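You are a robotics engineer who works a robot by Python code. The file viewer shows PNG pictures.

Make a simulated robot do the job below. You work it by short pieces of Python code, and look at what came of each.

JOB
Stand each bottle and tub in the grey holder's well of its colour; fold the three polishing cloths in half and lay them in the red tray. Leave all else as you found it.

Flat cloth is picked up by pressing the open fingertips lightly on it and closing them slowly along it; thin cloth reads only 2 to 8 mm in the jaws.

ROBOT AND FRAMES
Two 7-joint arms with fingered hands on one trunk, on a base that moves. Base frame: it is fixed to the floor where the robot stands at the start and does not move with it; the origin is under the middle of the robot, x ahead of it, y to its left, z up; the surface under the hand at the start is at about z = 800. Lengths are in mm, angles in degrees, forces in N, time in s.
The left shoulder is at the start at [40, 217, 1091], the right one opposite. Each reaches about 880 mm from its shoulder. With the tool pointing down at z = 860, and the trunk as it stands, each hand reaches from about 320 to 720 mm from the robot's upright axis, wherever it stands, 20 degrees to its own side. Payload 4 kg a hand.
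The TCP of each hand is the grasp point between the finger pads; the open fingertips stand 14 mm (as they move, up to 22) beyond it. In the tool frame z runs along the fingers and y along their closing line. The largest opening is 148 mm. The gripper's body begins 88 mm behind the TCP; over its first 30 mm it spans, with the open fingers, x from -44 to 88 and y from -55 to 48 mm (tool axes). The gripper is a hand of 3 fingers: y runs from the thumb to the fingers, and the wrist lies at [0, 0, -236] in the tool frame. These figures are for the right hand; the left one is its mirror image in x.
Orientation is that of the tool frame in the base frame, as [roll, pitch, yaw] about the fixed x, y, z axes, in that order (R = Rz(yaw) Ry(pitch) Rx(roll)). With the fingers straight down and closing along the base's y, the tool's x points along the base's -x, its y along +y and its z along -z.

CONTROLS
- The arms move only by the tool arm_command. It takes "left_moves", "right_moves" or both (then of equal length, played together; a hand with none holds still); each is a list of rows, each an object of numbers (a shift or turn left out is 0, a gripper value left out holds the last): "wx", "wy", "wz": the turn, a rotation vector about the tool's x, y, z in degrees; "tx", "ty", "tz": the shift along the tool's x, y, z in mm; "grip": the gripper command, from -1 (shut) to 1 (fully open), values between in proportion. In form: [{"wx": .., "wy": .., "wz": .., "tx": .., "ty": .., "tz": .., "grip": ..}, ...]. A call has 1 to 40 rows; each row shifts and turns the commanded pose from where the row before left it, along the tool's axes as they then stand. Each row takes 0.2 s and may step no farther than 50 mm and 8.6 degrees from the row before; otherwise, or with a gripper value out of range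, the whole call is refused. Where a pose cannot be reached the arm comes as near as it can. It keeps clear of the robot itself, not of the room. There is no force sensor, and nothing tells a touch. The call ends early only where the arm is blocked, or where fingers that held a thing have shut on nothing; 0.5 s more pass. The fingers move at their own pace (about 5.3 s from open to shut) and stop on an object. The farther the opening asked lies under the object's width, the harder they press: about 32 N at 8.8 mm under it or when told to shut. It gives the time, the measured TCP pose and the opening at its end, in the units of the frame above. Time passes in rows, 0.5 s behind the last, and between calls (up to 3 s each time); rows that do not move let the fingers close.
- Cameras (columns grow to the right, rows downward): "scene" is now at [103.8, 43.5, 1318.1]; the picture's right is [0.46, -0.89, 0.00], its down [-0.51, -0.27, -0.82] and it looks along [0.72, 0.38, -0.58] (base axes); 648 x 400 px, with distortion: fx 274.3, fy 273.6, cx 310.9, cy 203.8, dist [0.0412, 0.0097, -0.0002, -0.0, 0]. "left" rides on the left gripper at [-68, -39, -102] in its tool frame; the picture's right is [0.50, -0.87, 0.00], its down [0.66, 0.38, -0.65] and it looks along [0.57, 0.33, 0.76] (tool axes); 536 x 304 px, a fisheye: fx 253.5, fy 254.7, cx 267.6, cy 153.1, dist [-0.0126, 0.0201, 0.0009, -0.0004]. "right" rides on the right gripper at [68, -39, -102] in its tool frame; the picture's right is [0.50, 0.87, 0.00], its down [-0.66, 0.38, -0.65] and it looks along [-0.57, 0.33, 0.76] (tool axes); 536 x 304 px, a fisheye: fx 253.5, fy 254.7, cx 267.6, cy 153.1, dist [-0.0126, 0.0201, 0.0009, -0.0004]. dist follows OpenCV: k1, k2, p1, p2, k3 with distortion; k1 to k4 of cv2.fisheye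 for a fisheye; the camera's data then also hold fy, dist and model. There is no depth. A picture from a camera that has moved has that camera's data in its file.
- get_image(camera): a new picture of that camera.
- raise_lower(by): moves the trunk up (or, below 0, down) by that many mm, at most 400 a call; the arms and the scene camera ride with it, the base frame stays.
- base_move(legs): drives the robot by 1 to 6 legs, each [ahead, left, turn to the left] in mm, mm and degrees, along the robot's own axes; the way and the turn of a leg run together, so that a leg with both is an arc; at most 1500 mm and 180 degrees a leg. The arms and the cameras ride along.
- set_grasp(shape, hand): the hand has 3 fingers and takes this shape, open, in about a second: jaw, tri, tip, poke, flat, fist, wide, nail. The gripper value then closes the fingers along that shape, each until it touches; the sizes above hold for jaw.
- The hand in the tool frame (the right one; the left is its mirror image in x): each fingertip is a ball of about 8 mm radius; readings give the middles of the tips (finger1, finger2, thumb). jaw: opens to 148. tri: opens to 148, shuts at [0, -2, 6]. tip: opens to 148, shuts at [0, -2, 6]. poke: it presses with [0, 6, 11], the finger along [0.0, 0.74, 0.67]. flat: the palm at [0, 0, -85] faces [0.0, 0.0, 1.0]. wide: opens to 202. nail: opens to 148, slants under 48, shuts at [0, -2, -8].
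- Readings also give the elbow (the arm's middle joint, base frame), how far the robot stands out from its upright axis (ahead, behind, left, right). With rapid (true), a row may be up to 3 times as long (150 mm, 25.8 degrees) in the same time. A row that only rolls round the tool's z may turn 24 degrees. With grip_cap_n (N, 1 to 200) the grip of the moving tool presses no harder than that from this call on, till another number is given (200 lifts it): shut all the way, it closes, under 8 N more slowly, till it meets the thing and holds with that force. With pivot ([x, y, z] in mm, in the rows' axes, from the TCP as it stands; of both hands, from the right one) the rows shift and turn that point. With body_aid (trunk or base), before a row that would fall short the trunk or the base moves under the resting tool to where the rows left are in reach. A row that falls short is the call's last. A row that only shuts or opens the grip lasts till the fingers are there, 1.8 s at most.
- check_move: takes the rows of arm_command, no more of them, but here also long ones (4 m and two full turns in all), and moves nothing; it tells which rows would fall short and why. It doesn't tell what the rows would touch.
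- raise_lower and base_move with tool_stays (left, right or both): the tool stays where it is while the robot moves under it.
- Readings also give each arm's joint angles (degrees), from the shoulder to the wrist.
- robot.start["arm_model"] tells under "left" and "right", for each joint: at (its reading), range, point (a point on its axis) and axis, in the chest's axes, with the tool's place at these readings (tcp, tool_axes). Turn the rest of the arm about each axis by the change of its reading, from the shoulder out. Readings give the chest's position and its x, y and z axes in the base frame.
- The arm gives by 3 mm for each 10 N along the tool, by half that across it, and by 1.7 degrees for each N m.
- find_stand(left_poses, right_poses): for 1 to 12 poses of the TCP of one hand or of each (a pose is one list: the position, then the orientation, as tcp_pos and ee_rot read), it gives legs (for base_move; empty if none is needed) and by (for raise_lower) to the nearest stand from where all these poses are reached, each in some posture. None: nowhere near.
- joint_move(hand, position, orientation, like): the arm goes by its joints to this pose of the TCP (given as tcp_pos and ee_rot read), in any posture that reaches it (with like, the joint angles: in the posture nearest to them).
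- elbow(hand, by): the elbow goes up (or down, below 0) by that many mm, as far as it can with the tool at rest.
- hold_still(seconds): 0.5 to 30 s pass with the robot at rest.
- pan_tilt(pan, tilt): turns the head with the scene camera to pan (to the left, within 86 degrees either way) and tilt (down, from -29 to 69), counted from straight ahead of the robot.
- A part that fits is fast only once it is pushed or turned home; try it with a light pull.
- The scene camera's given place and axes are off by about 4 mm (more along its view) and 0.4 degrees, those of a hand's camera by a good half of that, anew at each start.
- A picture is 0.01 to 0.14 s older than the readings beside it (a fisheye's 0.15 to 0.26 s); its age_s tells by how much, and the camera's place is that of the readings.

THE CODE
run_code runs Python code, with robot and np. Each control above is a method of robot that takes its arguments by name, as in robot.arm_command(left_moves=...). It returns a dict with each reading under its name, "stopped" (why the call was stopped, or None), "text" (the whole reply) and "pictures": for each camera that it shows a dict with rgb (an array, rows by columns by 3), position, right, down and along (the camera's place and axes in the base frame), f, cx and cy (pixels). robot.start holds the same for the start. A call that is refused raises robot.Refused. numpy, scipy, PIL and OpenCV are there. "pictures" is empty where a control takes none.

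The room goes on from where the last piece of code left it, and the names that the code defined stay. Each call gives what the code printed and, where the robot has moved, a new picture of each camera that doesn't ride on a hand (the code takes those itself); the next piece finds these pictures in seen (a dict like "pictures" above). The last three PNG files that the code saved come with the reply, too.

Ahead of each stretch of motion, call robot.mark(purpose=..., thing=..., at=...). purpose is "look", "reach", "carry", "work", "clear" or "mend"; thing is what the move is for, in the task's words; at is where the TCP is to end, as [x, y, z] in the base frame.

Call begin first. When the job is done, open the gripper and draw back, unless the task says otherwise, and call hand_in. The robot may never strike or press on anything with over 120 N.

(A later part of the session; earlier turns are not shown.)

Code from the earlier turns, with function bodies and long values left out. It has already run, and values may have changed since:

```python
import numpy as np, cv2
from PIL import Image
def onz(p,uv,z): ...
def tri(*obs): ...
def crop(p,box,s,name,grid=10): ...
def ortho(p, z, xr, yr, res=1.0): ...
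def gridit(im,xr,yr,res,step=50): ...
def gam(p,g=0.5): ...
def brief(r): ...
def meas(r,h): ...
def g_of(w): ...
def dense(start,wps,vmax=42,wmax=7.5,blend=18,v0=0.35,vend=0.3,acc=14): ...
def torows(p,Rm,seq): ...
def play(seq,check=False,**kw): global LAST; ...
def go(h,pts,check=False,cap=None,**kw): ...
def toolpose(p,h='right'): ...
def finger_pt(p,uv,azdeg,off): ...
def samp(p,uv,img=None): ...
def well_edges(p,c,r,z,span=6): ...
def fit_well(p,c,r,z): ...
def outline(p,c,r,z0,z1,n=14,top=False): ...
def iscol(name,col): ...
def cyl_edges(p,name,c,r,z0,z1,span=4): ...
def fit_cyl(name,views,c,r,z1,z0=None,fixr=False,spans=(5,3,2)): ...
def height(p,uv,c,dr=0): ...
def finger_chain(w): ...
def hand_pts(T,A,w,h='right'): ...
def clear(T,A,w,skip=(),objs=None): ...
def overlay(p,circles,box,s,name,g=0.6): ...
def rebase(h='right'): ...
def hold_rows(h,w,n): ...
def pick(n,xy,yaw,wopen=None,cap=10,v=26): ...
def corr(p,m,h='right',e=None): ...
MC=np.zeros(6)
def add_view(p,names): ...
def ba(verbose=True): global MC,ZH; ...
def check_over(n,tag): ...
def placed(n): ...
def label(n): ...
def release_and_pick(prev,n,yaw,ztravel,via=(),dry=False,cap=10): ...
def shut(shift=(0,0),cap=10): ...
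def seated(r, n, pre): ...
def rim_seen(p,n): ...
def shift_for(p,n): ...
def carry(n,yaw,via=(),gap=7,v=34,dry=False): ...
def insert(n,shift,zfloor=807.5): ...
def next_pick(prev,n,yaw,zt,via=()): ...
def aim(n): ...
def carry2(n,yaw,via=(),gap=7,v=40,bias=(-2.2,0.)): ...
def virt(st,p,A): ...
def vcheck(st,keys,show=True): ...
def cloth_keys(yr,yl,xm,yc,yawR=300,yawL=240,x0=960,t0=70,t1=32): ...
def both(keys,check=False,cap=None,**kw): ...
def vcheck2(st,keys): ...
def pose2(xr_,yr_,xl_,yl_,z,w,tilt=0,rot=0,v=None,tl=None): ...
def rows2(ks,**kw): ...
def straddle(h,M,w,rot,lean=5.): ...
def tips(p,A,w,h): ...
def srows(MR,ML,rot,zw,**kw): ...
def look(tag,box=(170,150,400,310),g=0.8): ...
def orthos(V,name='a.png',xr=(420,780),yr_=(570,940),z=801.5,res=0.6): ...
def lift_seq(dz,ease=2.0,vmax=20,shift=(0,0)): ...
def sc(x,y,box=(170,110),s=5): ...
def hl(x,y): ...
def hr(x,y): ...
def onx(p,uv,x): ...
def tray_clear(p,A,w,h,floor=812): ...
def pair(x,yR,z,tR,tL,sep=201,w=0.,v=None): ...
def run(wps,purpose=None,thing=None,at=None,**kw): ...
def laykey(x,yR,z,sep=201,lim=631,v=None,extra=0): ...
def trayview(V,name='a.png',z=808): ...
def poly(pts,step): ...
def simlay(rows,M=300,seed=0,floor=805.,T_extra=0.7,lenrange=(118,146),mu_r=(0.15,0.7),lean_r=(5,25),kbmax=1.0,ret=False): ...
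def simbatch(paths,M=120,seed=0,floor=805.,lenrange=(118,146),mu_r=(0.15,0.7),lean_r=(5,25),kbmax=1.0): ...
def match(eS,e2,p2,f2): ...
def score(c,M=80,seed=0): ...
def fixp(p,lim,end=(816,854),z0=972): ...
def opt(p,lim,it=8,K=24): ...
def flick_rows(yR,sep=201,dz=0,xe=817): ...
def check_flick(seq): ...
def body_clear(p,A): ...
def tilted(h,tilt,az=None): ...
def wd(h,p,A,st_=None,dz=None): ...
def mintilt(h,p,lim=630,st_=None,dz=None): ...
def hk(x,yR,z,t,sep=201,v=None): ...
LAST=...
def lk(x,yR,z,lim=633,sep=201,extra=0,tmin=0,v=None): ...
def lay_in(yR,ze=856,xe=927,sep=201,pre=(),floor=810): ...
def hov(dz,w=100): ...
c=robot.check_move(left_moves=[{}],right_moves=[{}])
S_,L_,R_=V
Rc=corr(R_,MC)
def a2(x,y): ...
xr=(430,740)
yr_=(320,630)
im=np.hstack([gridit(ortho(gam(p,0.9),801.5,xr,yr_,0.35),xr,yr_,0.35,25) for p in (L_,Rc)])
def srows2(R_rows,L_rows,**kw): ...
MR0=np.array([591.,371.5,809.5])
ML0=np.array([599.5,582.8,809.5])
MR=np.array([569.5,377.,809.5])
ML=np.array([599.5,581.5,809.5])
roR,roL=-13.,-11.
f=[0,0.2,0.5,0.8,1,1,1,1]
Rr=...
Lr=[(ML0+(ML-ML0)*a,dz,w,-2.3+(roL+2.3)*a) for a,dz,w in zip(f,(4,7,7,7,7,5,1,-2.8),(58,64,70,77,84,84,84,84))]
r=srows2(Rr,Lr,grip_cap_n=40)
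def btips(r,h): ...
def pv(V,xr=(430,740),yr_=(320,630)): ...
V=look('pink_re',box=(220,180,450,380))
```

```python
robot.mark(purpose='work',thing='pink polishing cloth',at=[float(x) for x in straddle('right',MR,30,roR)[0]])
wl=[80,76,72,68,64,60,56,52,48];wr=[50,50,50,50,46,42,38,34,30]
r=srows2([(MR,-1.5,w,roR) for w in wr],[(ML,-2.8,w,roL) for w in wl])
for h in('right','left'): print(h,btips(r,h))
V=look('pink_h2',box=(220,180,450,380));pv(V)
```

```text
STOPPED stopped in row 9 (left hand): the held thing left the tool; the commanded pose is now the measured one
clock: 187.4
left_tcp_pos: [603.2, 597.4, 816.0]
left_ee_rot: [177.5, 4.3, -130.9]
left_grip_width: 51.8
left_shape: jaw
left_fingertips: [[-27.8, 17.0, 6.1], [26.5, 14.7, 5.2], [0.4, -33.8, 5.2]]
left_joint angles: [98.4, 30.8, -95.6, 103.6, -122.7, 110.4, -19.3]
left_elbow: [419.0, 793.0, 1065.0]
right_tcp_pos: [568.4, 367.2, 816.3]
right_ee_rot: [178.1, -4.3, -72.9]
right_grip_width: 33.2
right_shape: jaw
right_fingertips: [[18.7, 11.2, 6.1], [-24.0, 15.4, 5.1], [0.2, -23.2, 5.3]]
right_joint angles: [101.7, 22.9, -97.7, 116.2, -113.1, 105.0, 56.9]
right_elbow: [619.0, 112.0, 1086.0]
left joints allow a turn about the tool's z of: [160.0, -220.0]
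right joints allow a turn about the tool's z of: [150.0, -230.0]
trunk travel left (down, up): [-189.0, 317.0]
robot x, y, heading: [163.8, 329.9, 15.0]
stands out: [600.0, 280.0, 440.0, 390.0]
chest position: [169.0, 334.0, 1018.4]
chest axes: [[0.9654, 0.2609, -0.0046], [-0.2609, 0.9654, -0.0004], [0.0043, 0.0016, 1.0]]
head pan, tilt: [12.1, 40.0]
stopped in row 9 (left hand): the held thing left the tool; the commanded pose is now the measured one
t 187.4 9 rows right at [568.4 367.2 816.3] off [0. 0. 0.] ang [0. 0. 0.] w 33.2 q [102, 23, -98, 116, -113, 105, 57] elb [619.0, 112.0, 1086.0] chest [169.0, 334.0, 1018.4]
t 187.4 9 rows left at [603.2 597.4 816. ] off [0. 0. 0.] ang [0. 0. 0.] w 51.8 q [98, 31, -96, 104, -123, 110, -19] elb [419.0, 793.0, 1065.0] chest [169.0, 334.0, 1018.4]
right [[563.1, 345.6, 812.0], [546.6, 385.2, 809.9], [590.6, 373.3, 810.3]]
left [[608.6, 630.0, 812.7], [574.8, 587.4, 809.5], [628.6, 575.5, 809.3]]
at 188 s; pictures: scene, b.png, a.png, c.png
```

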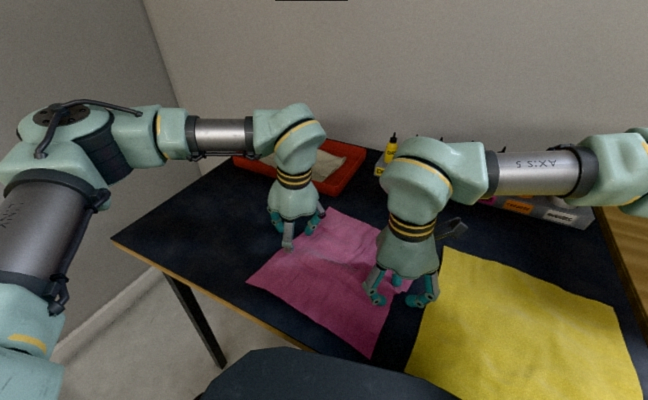

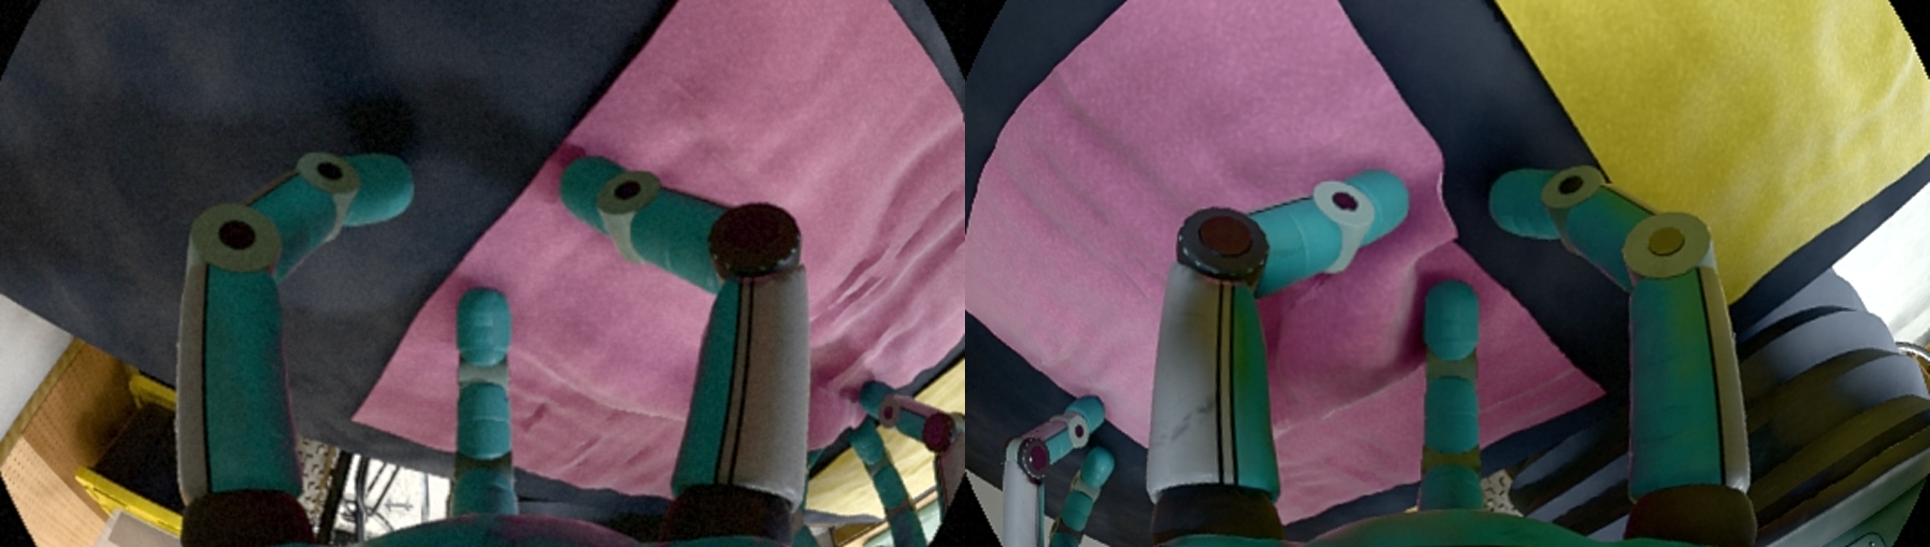

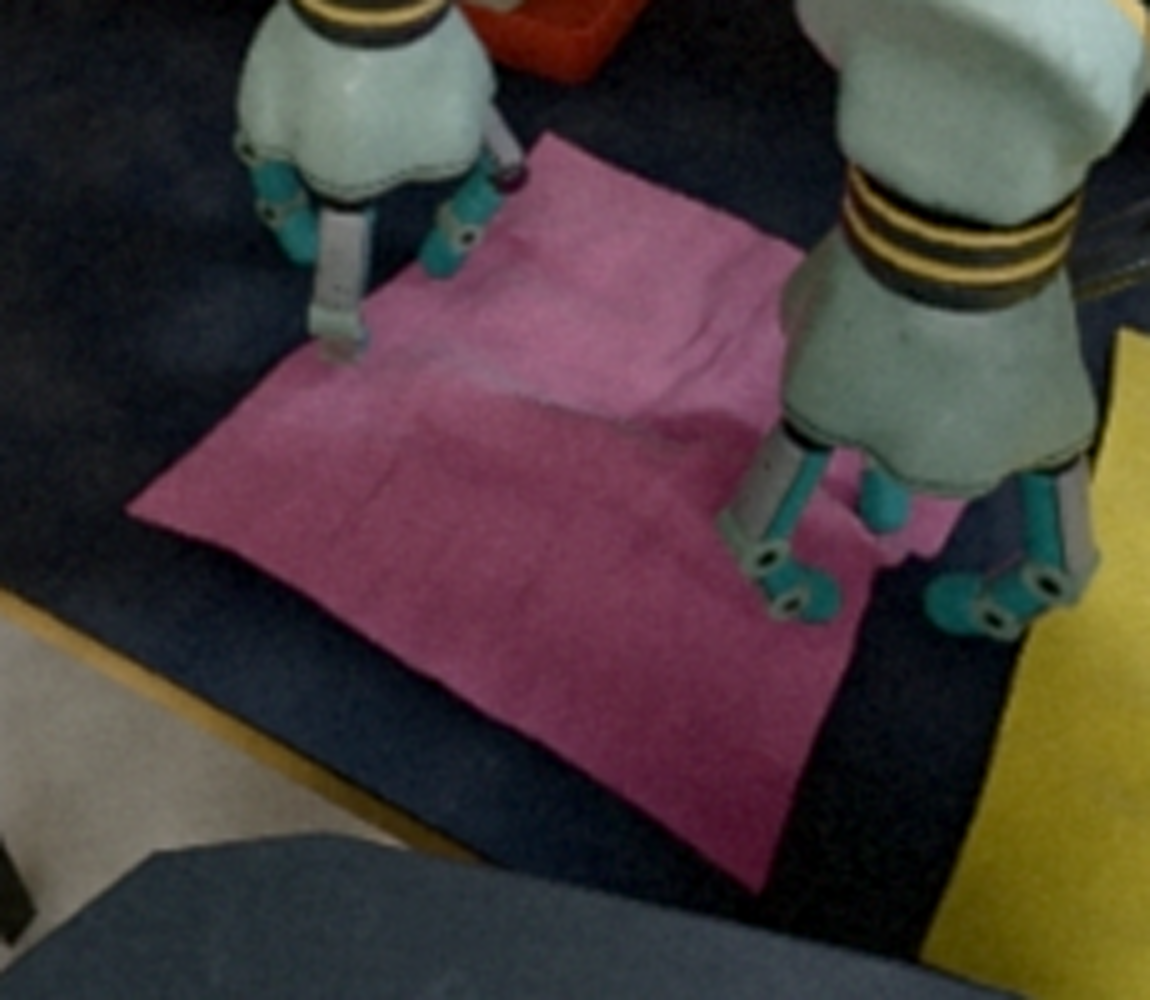

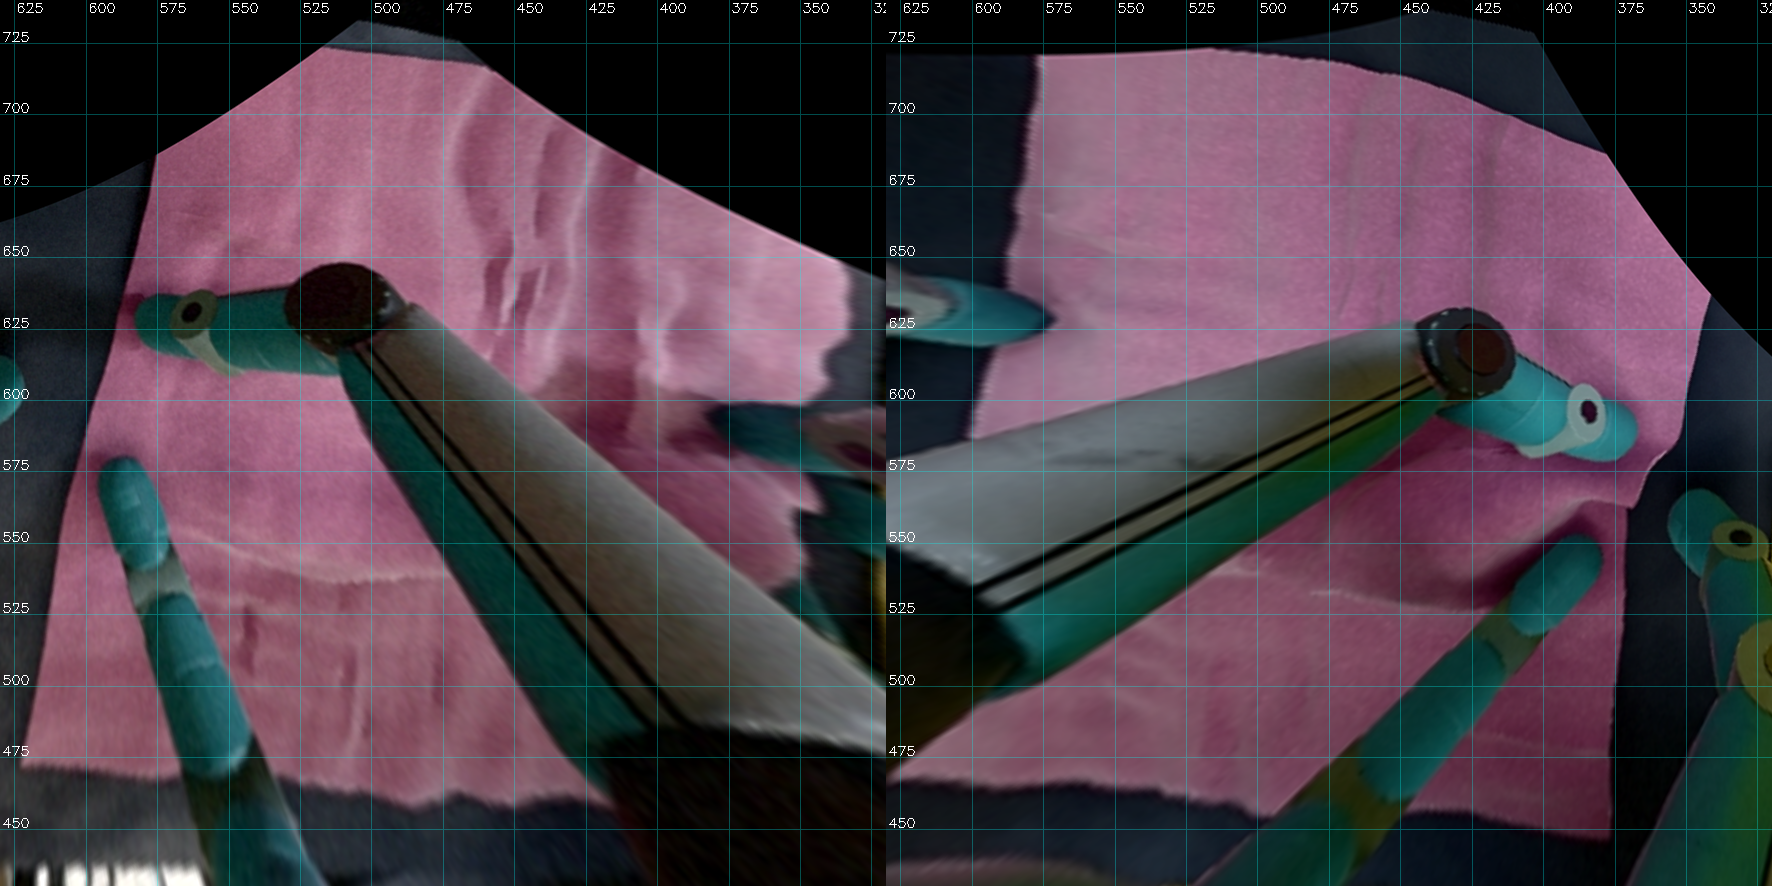

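```python
ML0=np.array([601.7,581.5,809.5]);ML=np.array([611.,567.,809.5]);roL0,roL=-11.,-17.
f=[0,0.25,0.6,0.9,1,1,1]
Lr=[(ML0+(ML-ML0)*a,dz,w,roL0+(roL-roL0)*a) for a,dz,w in zip(f,(4.5,7.5,8,7.5,5,1,-2.8),(53,59,65,71,76,76,76))]
Lr+=[(ML,-3.0,w,roL) for w in (76,72,68,64,60,56,52,48,44)]
Rr=[(MR,-1.5,30,roR)]*len(Lr)
robot.mark(purpose='mend',thing='pink polishing cloth',at=[float(x) for x in straddle('left',ML,44,roL)[0]])
r=srows2(Rr,Lr)
for h in('right','left'): print(h,btips(r,h))
V=look('pink_h3',box=(220,180,450,380));pv(V)
```

```text
t 191.4 16 rows right at [565.3 366.  816.7] off [-1.7 -0.3  1.7] ang [0.1 0.2 0.1] w 29.7 q [102, 23, -98, 116, -112, 105, 56] elb [619.0, 111.0, 1085.0] chest [167.9, 333.8, 1018.5]
t 191.4 16 rows left at [614.7 580.7 815.2] off [-0.5 -0.1  1.4] ang [-0.2 -0.4 -0. ] w 42.3 q [98, 28, -96, 102, -122, 109, -24] elb [430.0, 779.0, 1066.0] chest [167.9, 333.8, 1018.5]
right [[560.9, 343.1, 812.8], [548.9, 380.8, 810.4], [588.0, 373.1, 809.0]]
left [[624.0, 610.8, 812.2], [589.8, 574.7, 808.8], [632.7, 561.7, 808.8]]
at 192 s; pictures: scene, b.png, a.png, c.png
```

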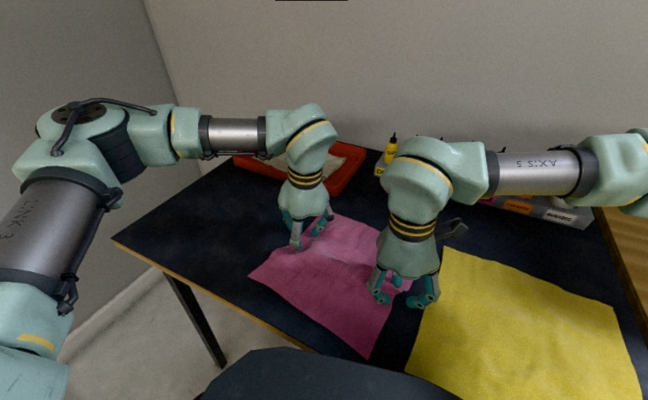

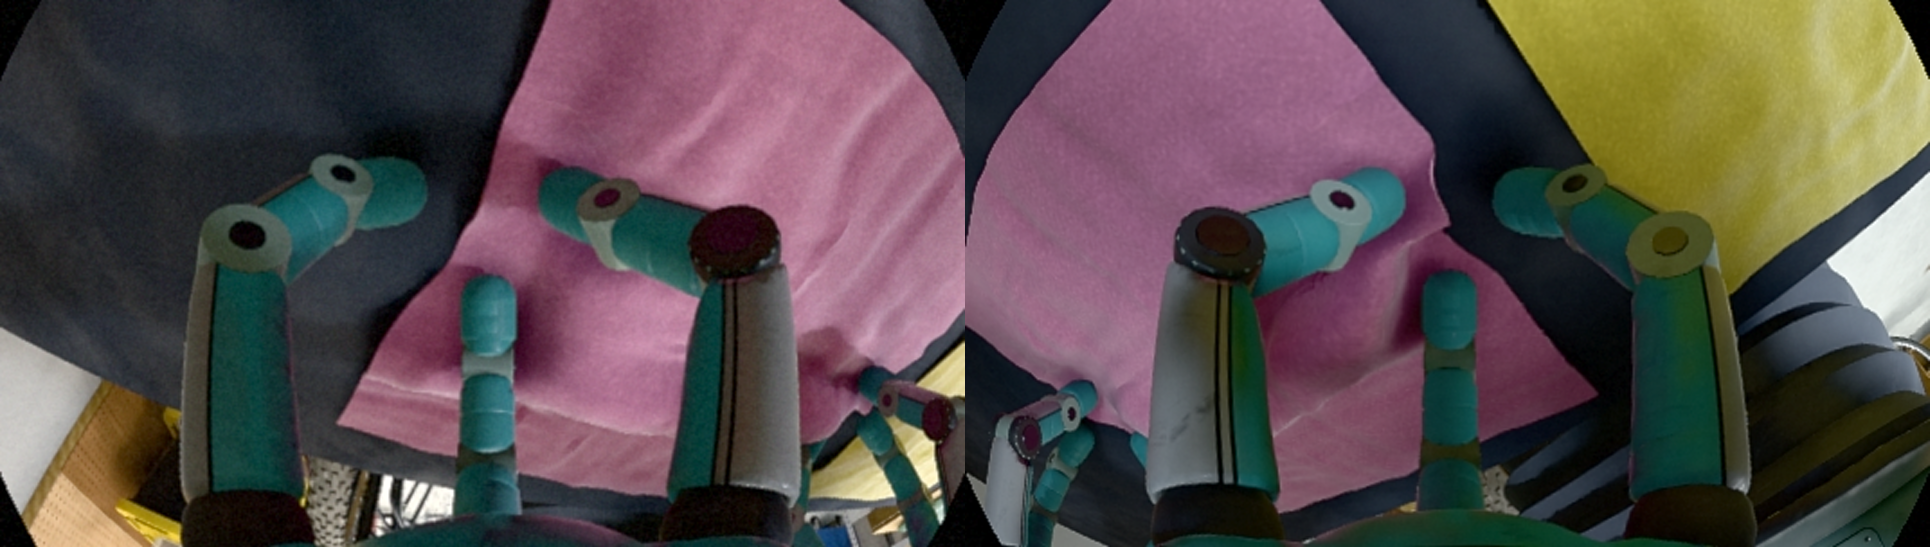

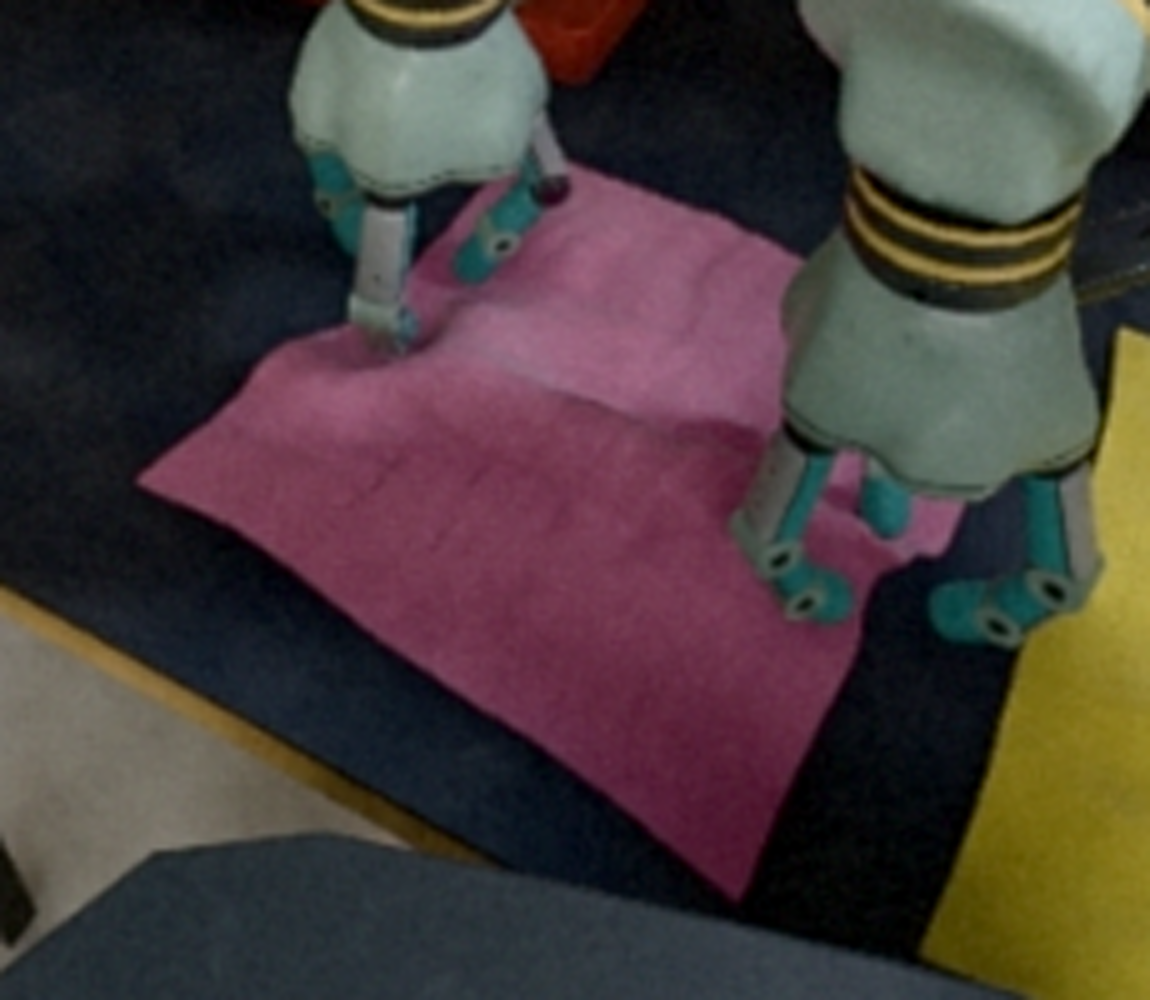

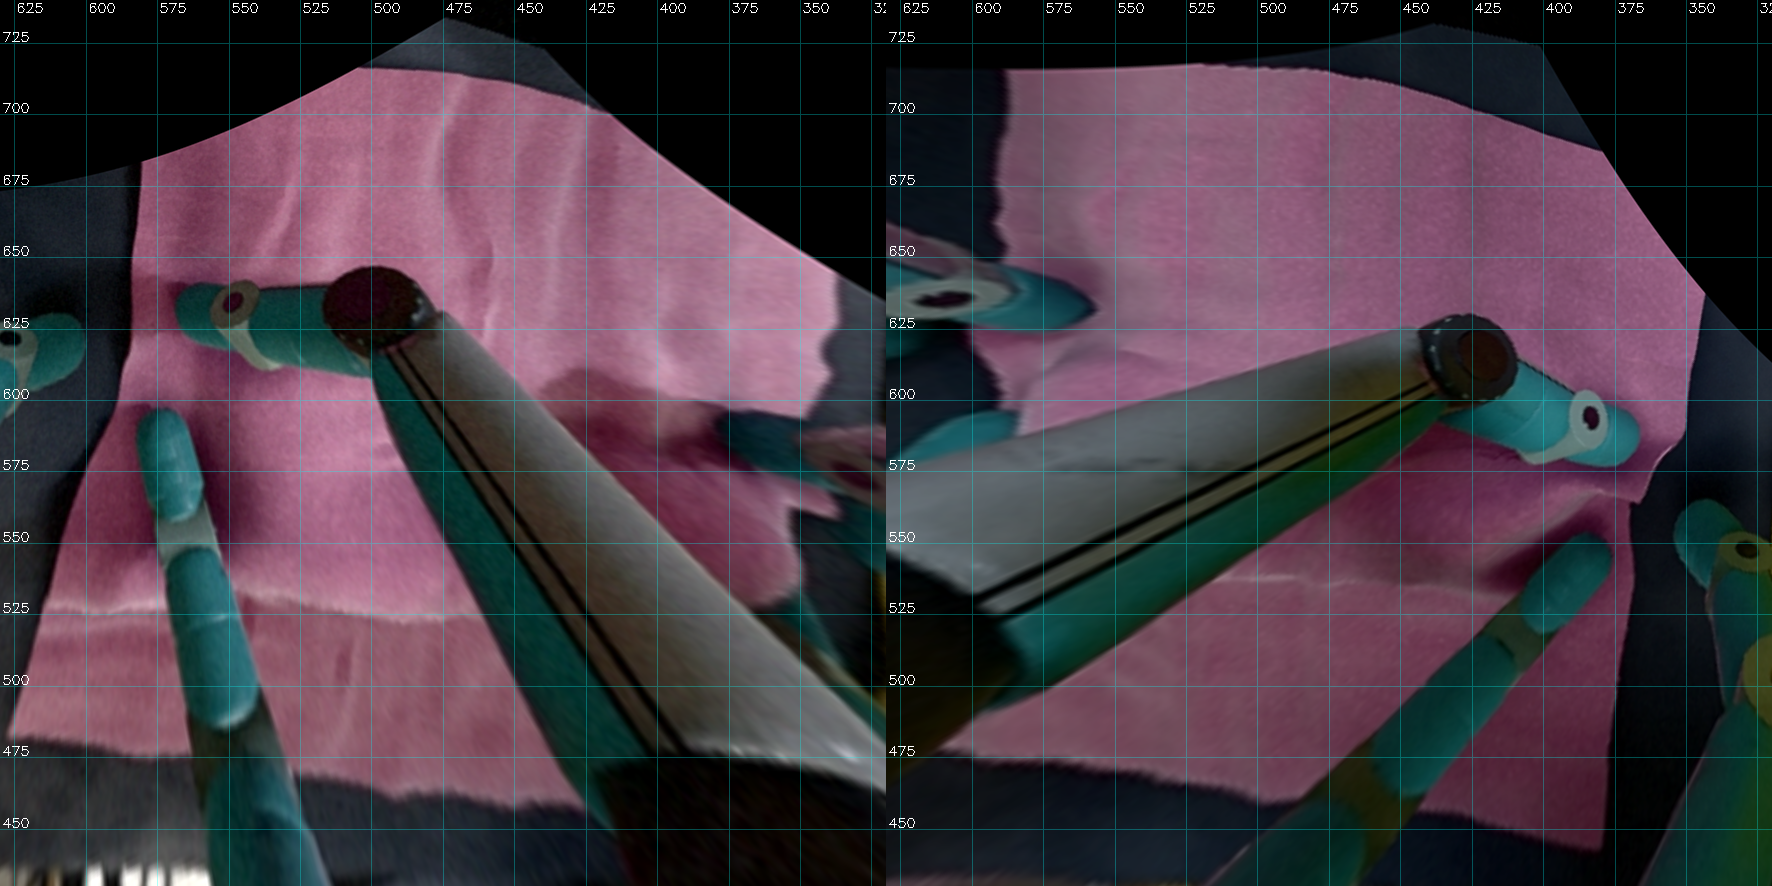

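```python
S_,L_,R_=V
crop(gam(S_,0.9),(240,200,350,290),11,'a.png',10)
crop(gam(L_,0.9),(170,20,400,270),4,'b.png',20)
crop(gam(R_,0.8),(0,170,150,304),8,'c.png',10)
```

```text
at 192 s; pictures: a.png, b.png, c.png
```

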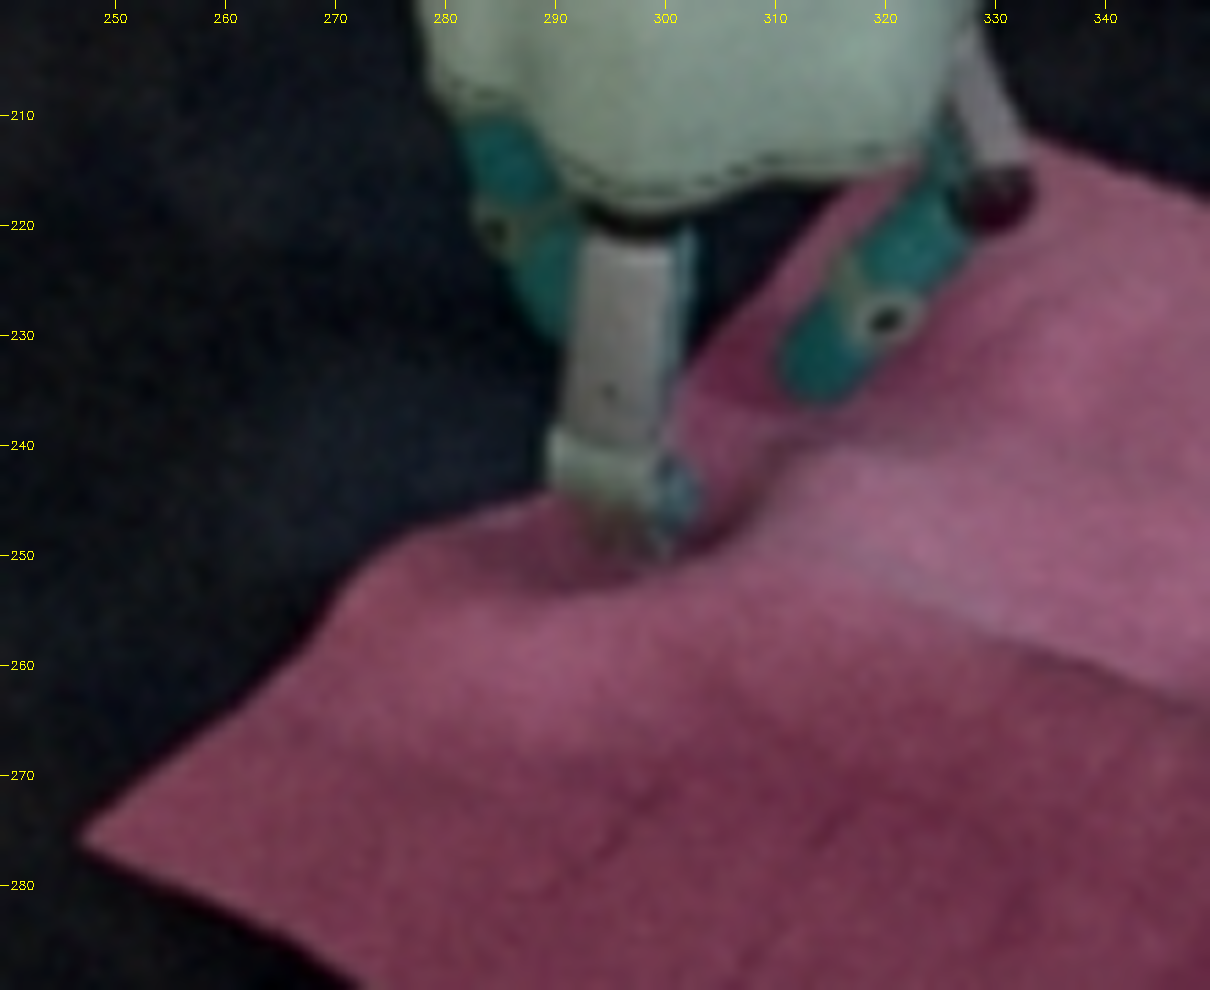

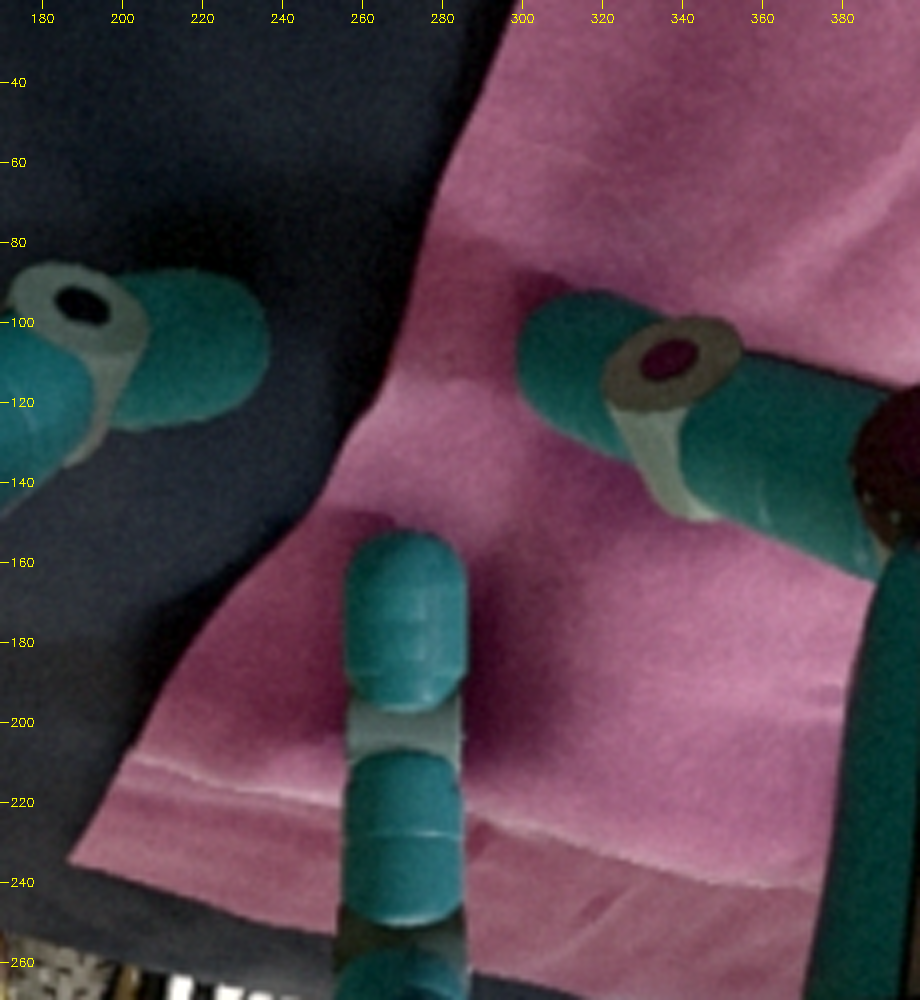

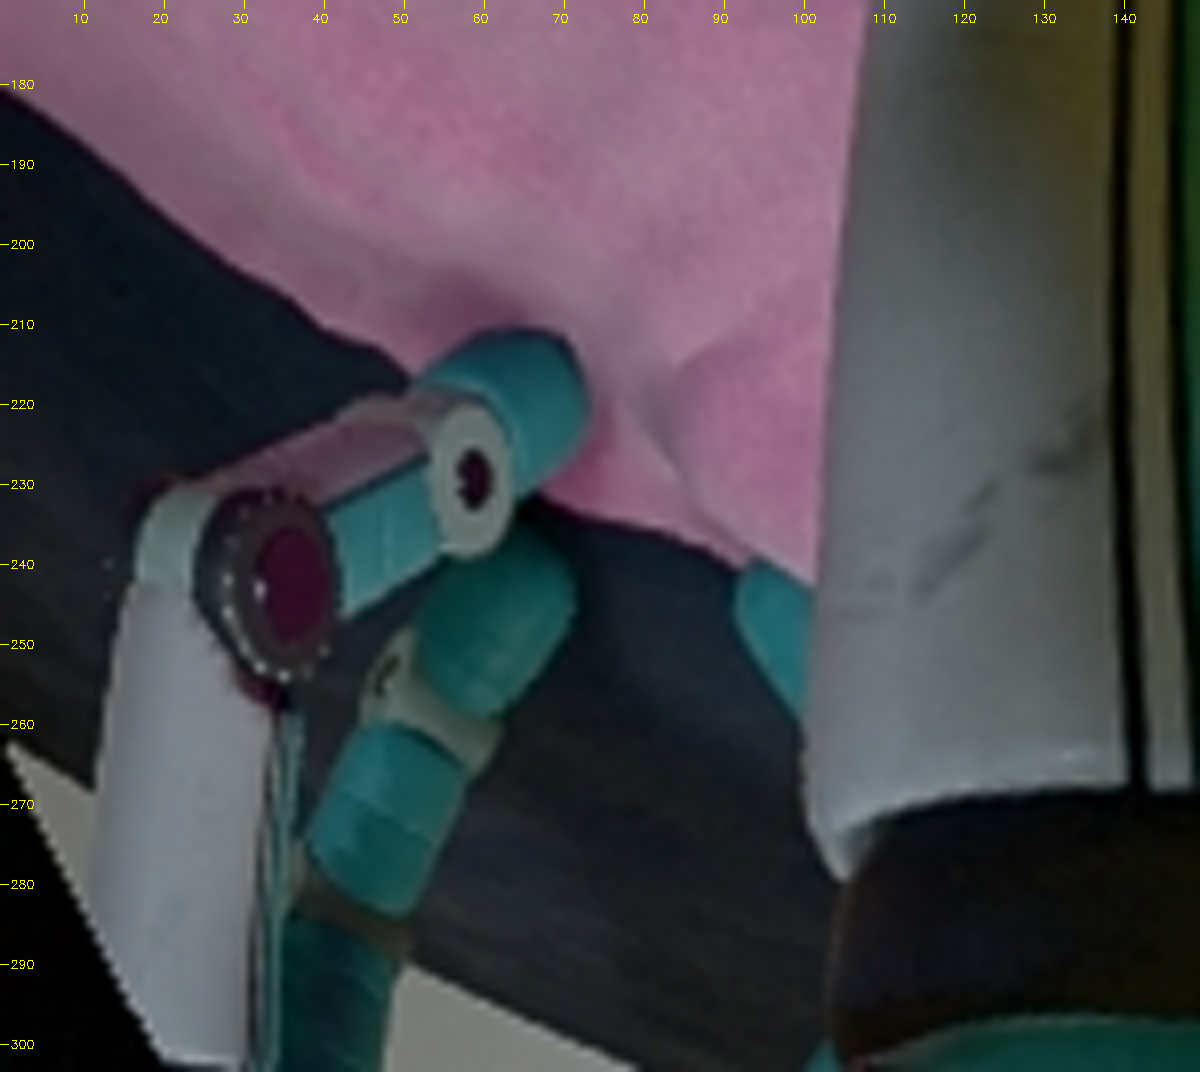

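```python
ML0=ML.copy();ML=np.array([596.,569.,809.5]);roL0,roL=roL,-14.
f=[0,0,0.15,0.4,0.65,0.85,1,1,1,1]
Lr=[(ML0+(ML-ML0)*a,dz,w,roL0+(roL-roL0)*a) for a,dz,w in zip(f,(2,8,15,20,23,24,24,24,24,24),(44,47,52,58,64,70,76,82,86,86))]
MR=np.array([569.5,378.,809.5])
Rr=[(MR,dz,w,roR) for dz,w in ((-1.5,26),(-1.5,22),(-1.5,18),(-1.5,14),(-1.3,8),(-1,0),(-1,0),(-1,0),(-1,0),(-1,0))]
robot.mark(purpose='mend',thing='pink polishing cloth',at=[float(x) for x in straddle('left',ML+[0,0,24],86,roL)[0]])
r=srows2(Rr,Lr,grip_cap_n=25)
for h in('right','left'): print(h,btips(r,h))
V=look('pink_h4',box=(220,180,450,380));pv(V)
```

```text
t 193.8 10 rows right at [567.2 373.  813.3] off [-1.5 -1.6 -1.5] ang [-0.2  0.4  0.2] w 17.5 q [101, 22, -98, 115, -112, 105, 56] elb [620.0, 120.0, 1083.0] chest [169.0, 333.9, 1018.3]
t 193.8 10 rows left at [601.7 592.4 840.4] off [-0.3 -0.7 -1.3] ang [-0.2 -0.1 -0.1] w 85.0 q [102, 30, -95, 104, -120, 111, -23] elb [418.0, 790.0, 1082.0] chest [169.0, 333.9, 1018.3]
right [[565.4, 366.8, 812.6], [561.9, 376.6, 812.2], [577.8, 376.1, 809.7]]
left [[614.5, 641.4, 839.1], [553.2, 578.8, 832.0], [638.8, 557.0, 832.5]]
at 194 s; pictures: scene, b.png, a.png, c.png
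```

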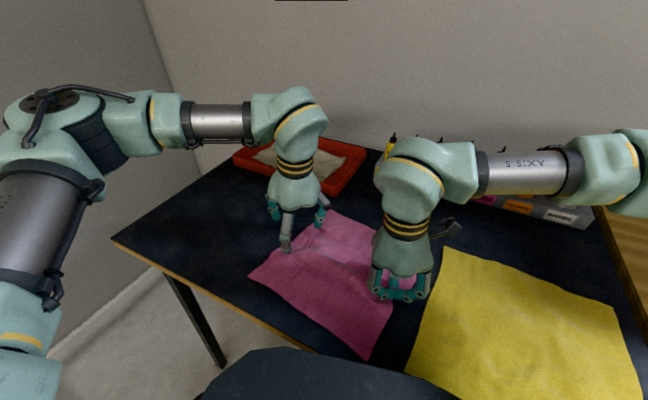

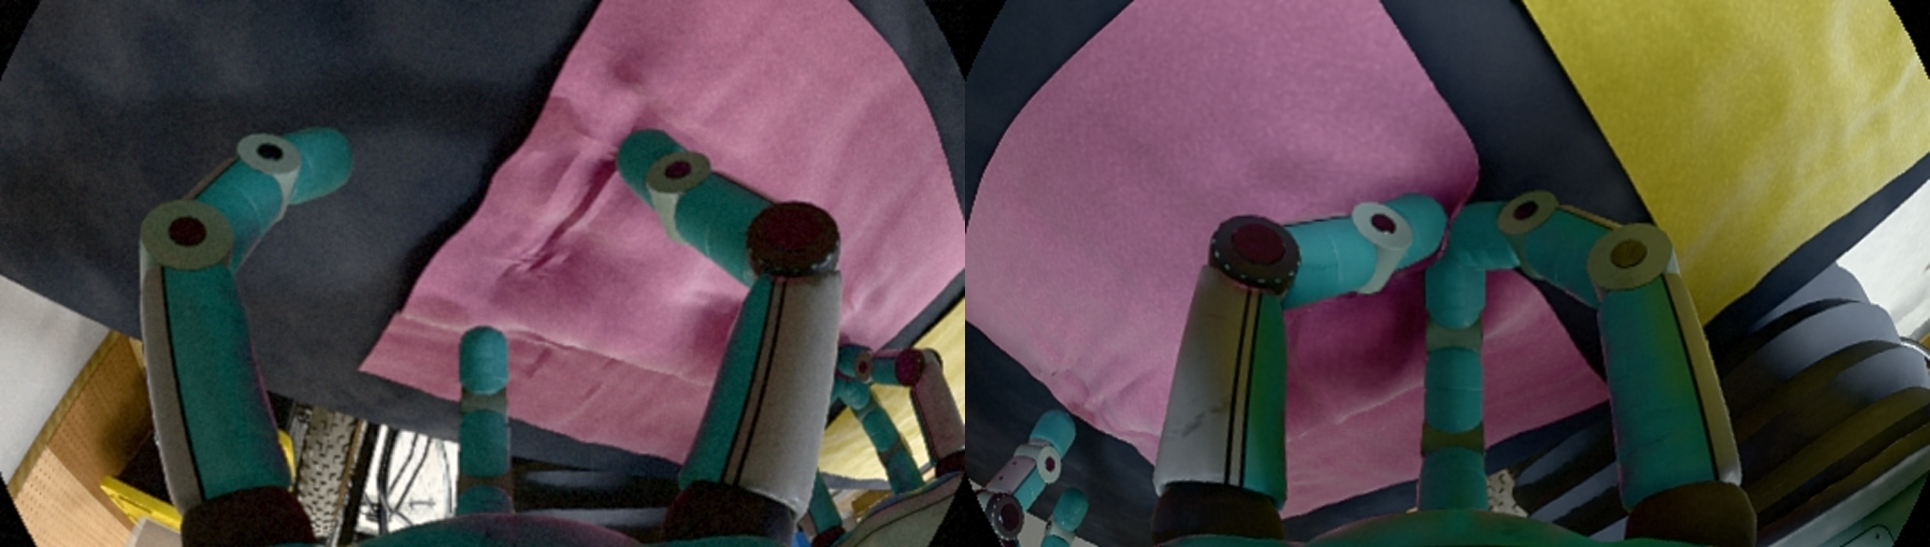

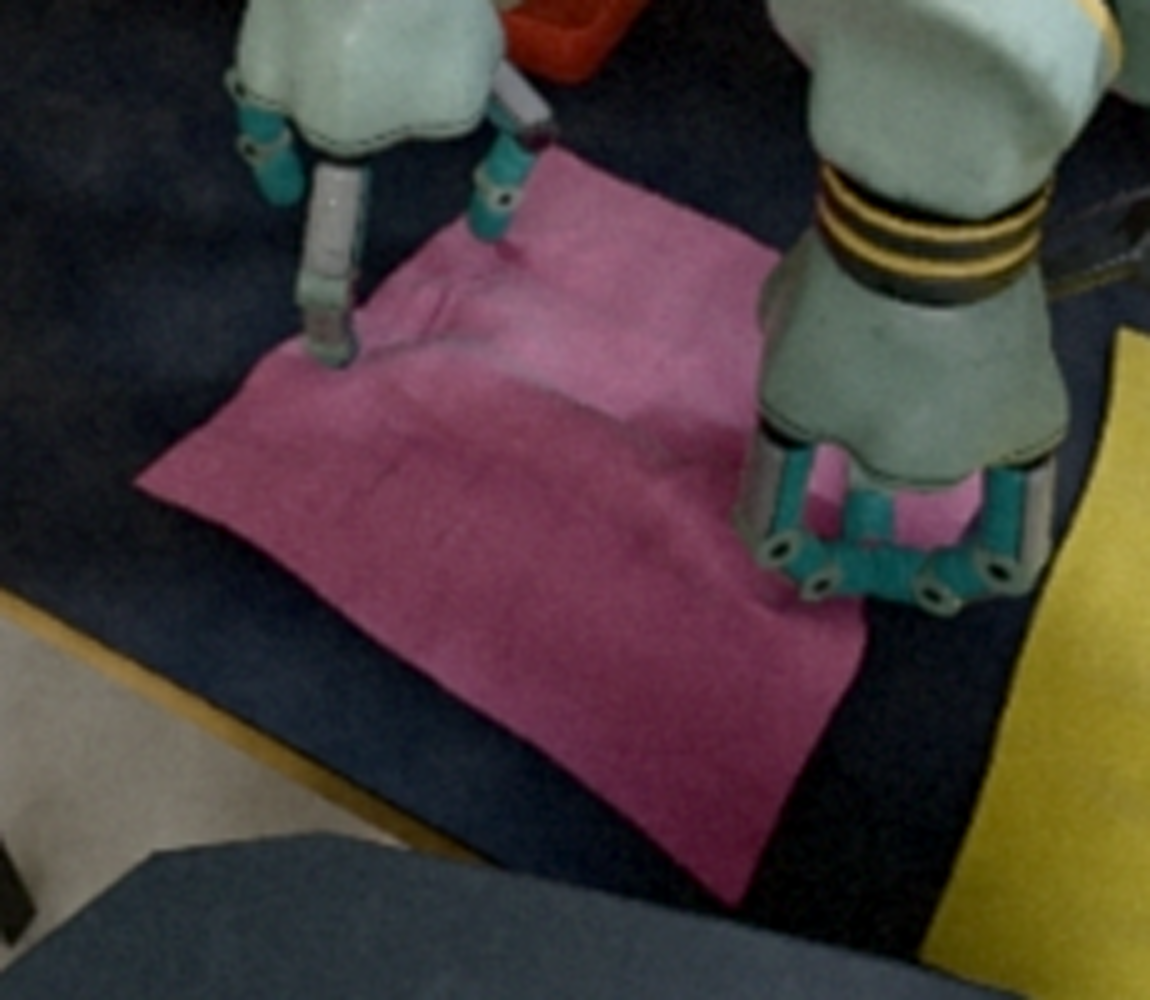

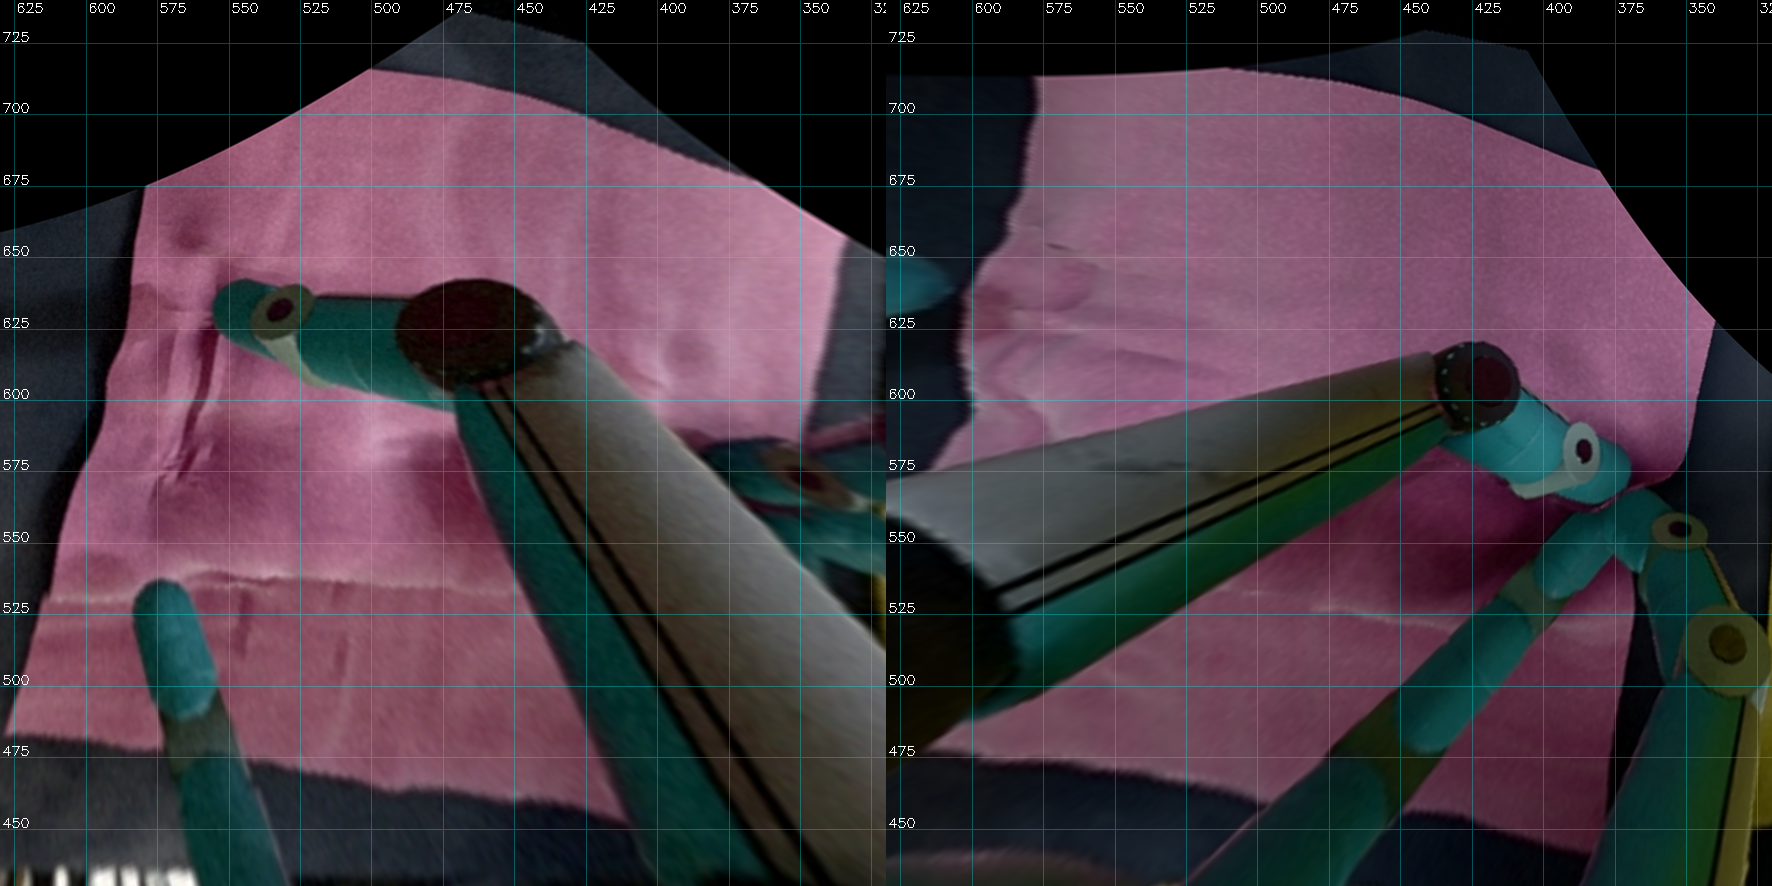

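```python
S_,L_,R_=V
crop(gam(S_,0.8),(350,255,440,330),13,'a.png',10)
crop(gam(L_,0.8),(430,150,536,260),9,'b.png',10)
crop(gam(R_,0.75),(170,60,350,230),6,'c.png',10)
print(LAST['right_fingertips'],LAST['right_grip_width'])
```

```text
[[5.3, 3.5, 1.3], [-5.1, 3.9, 0.9], [-0.1, -11.2, 3.0]] 17.5
at 194 s; pictures: a.png, b.png, c.png
```

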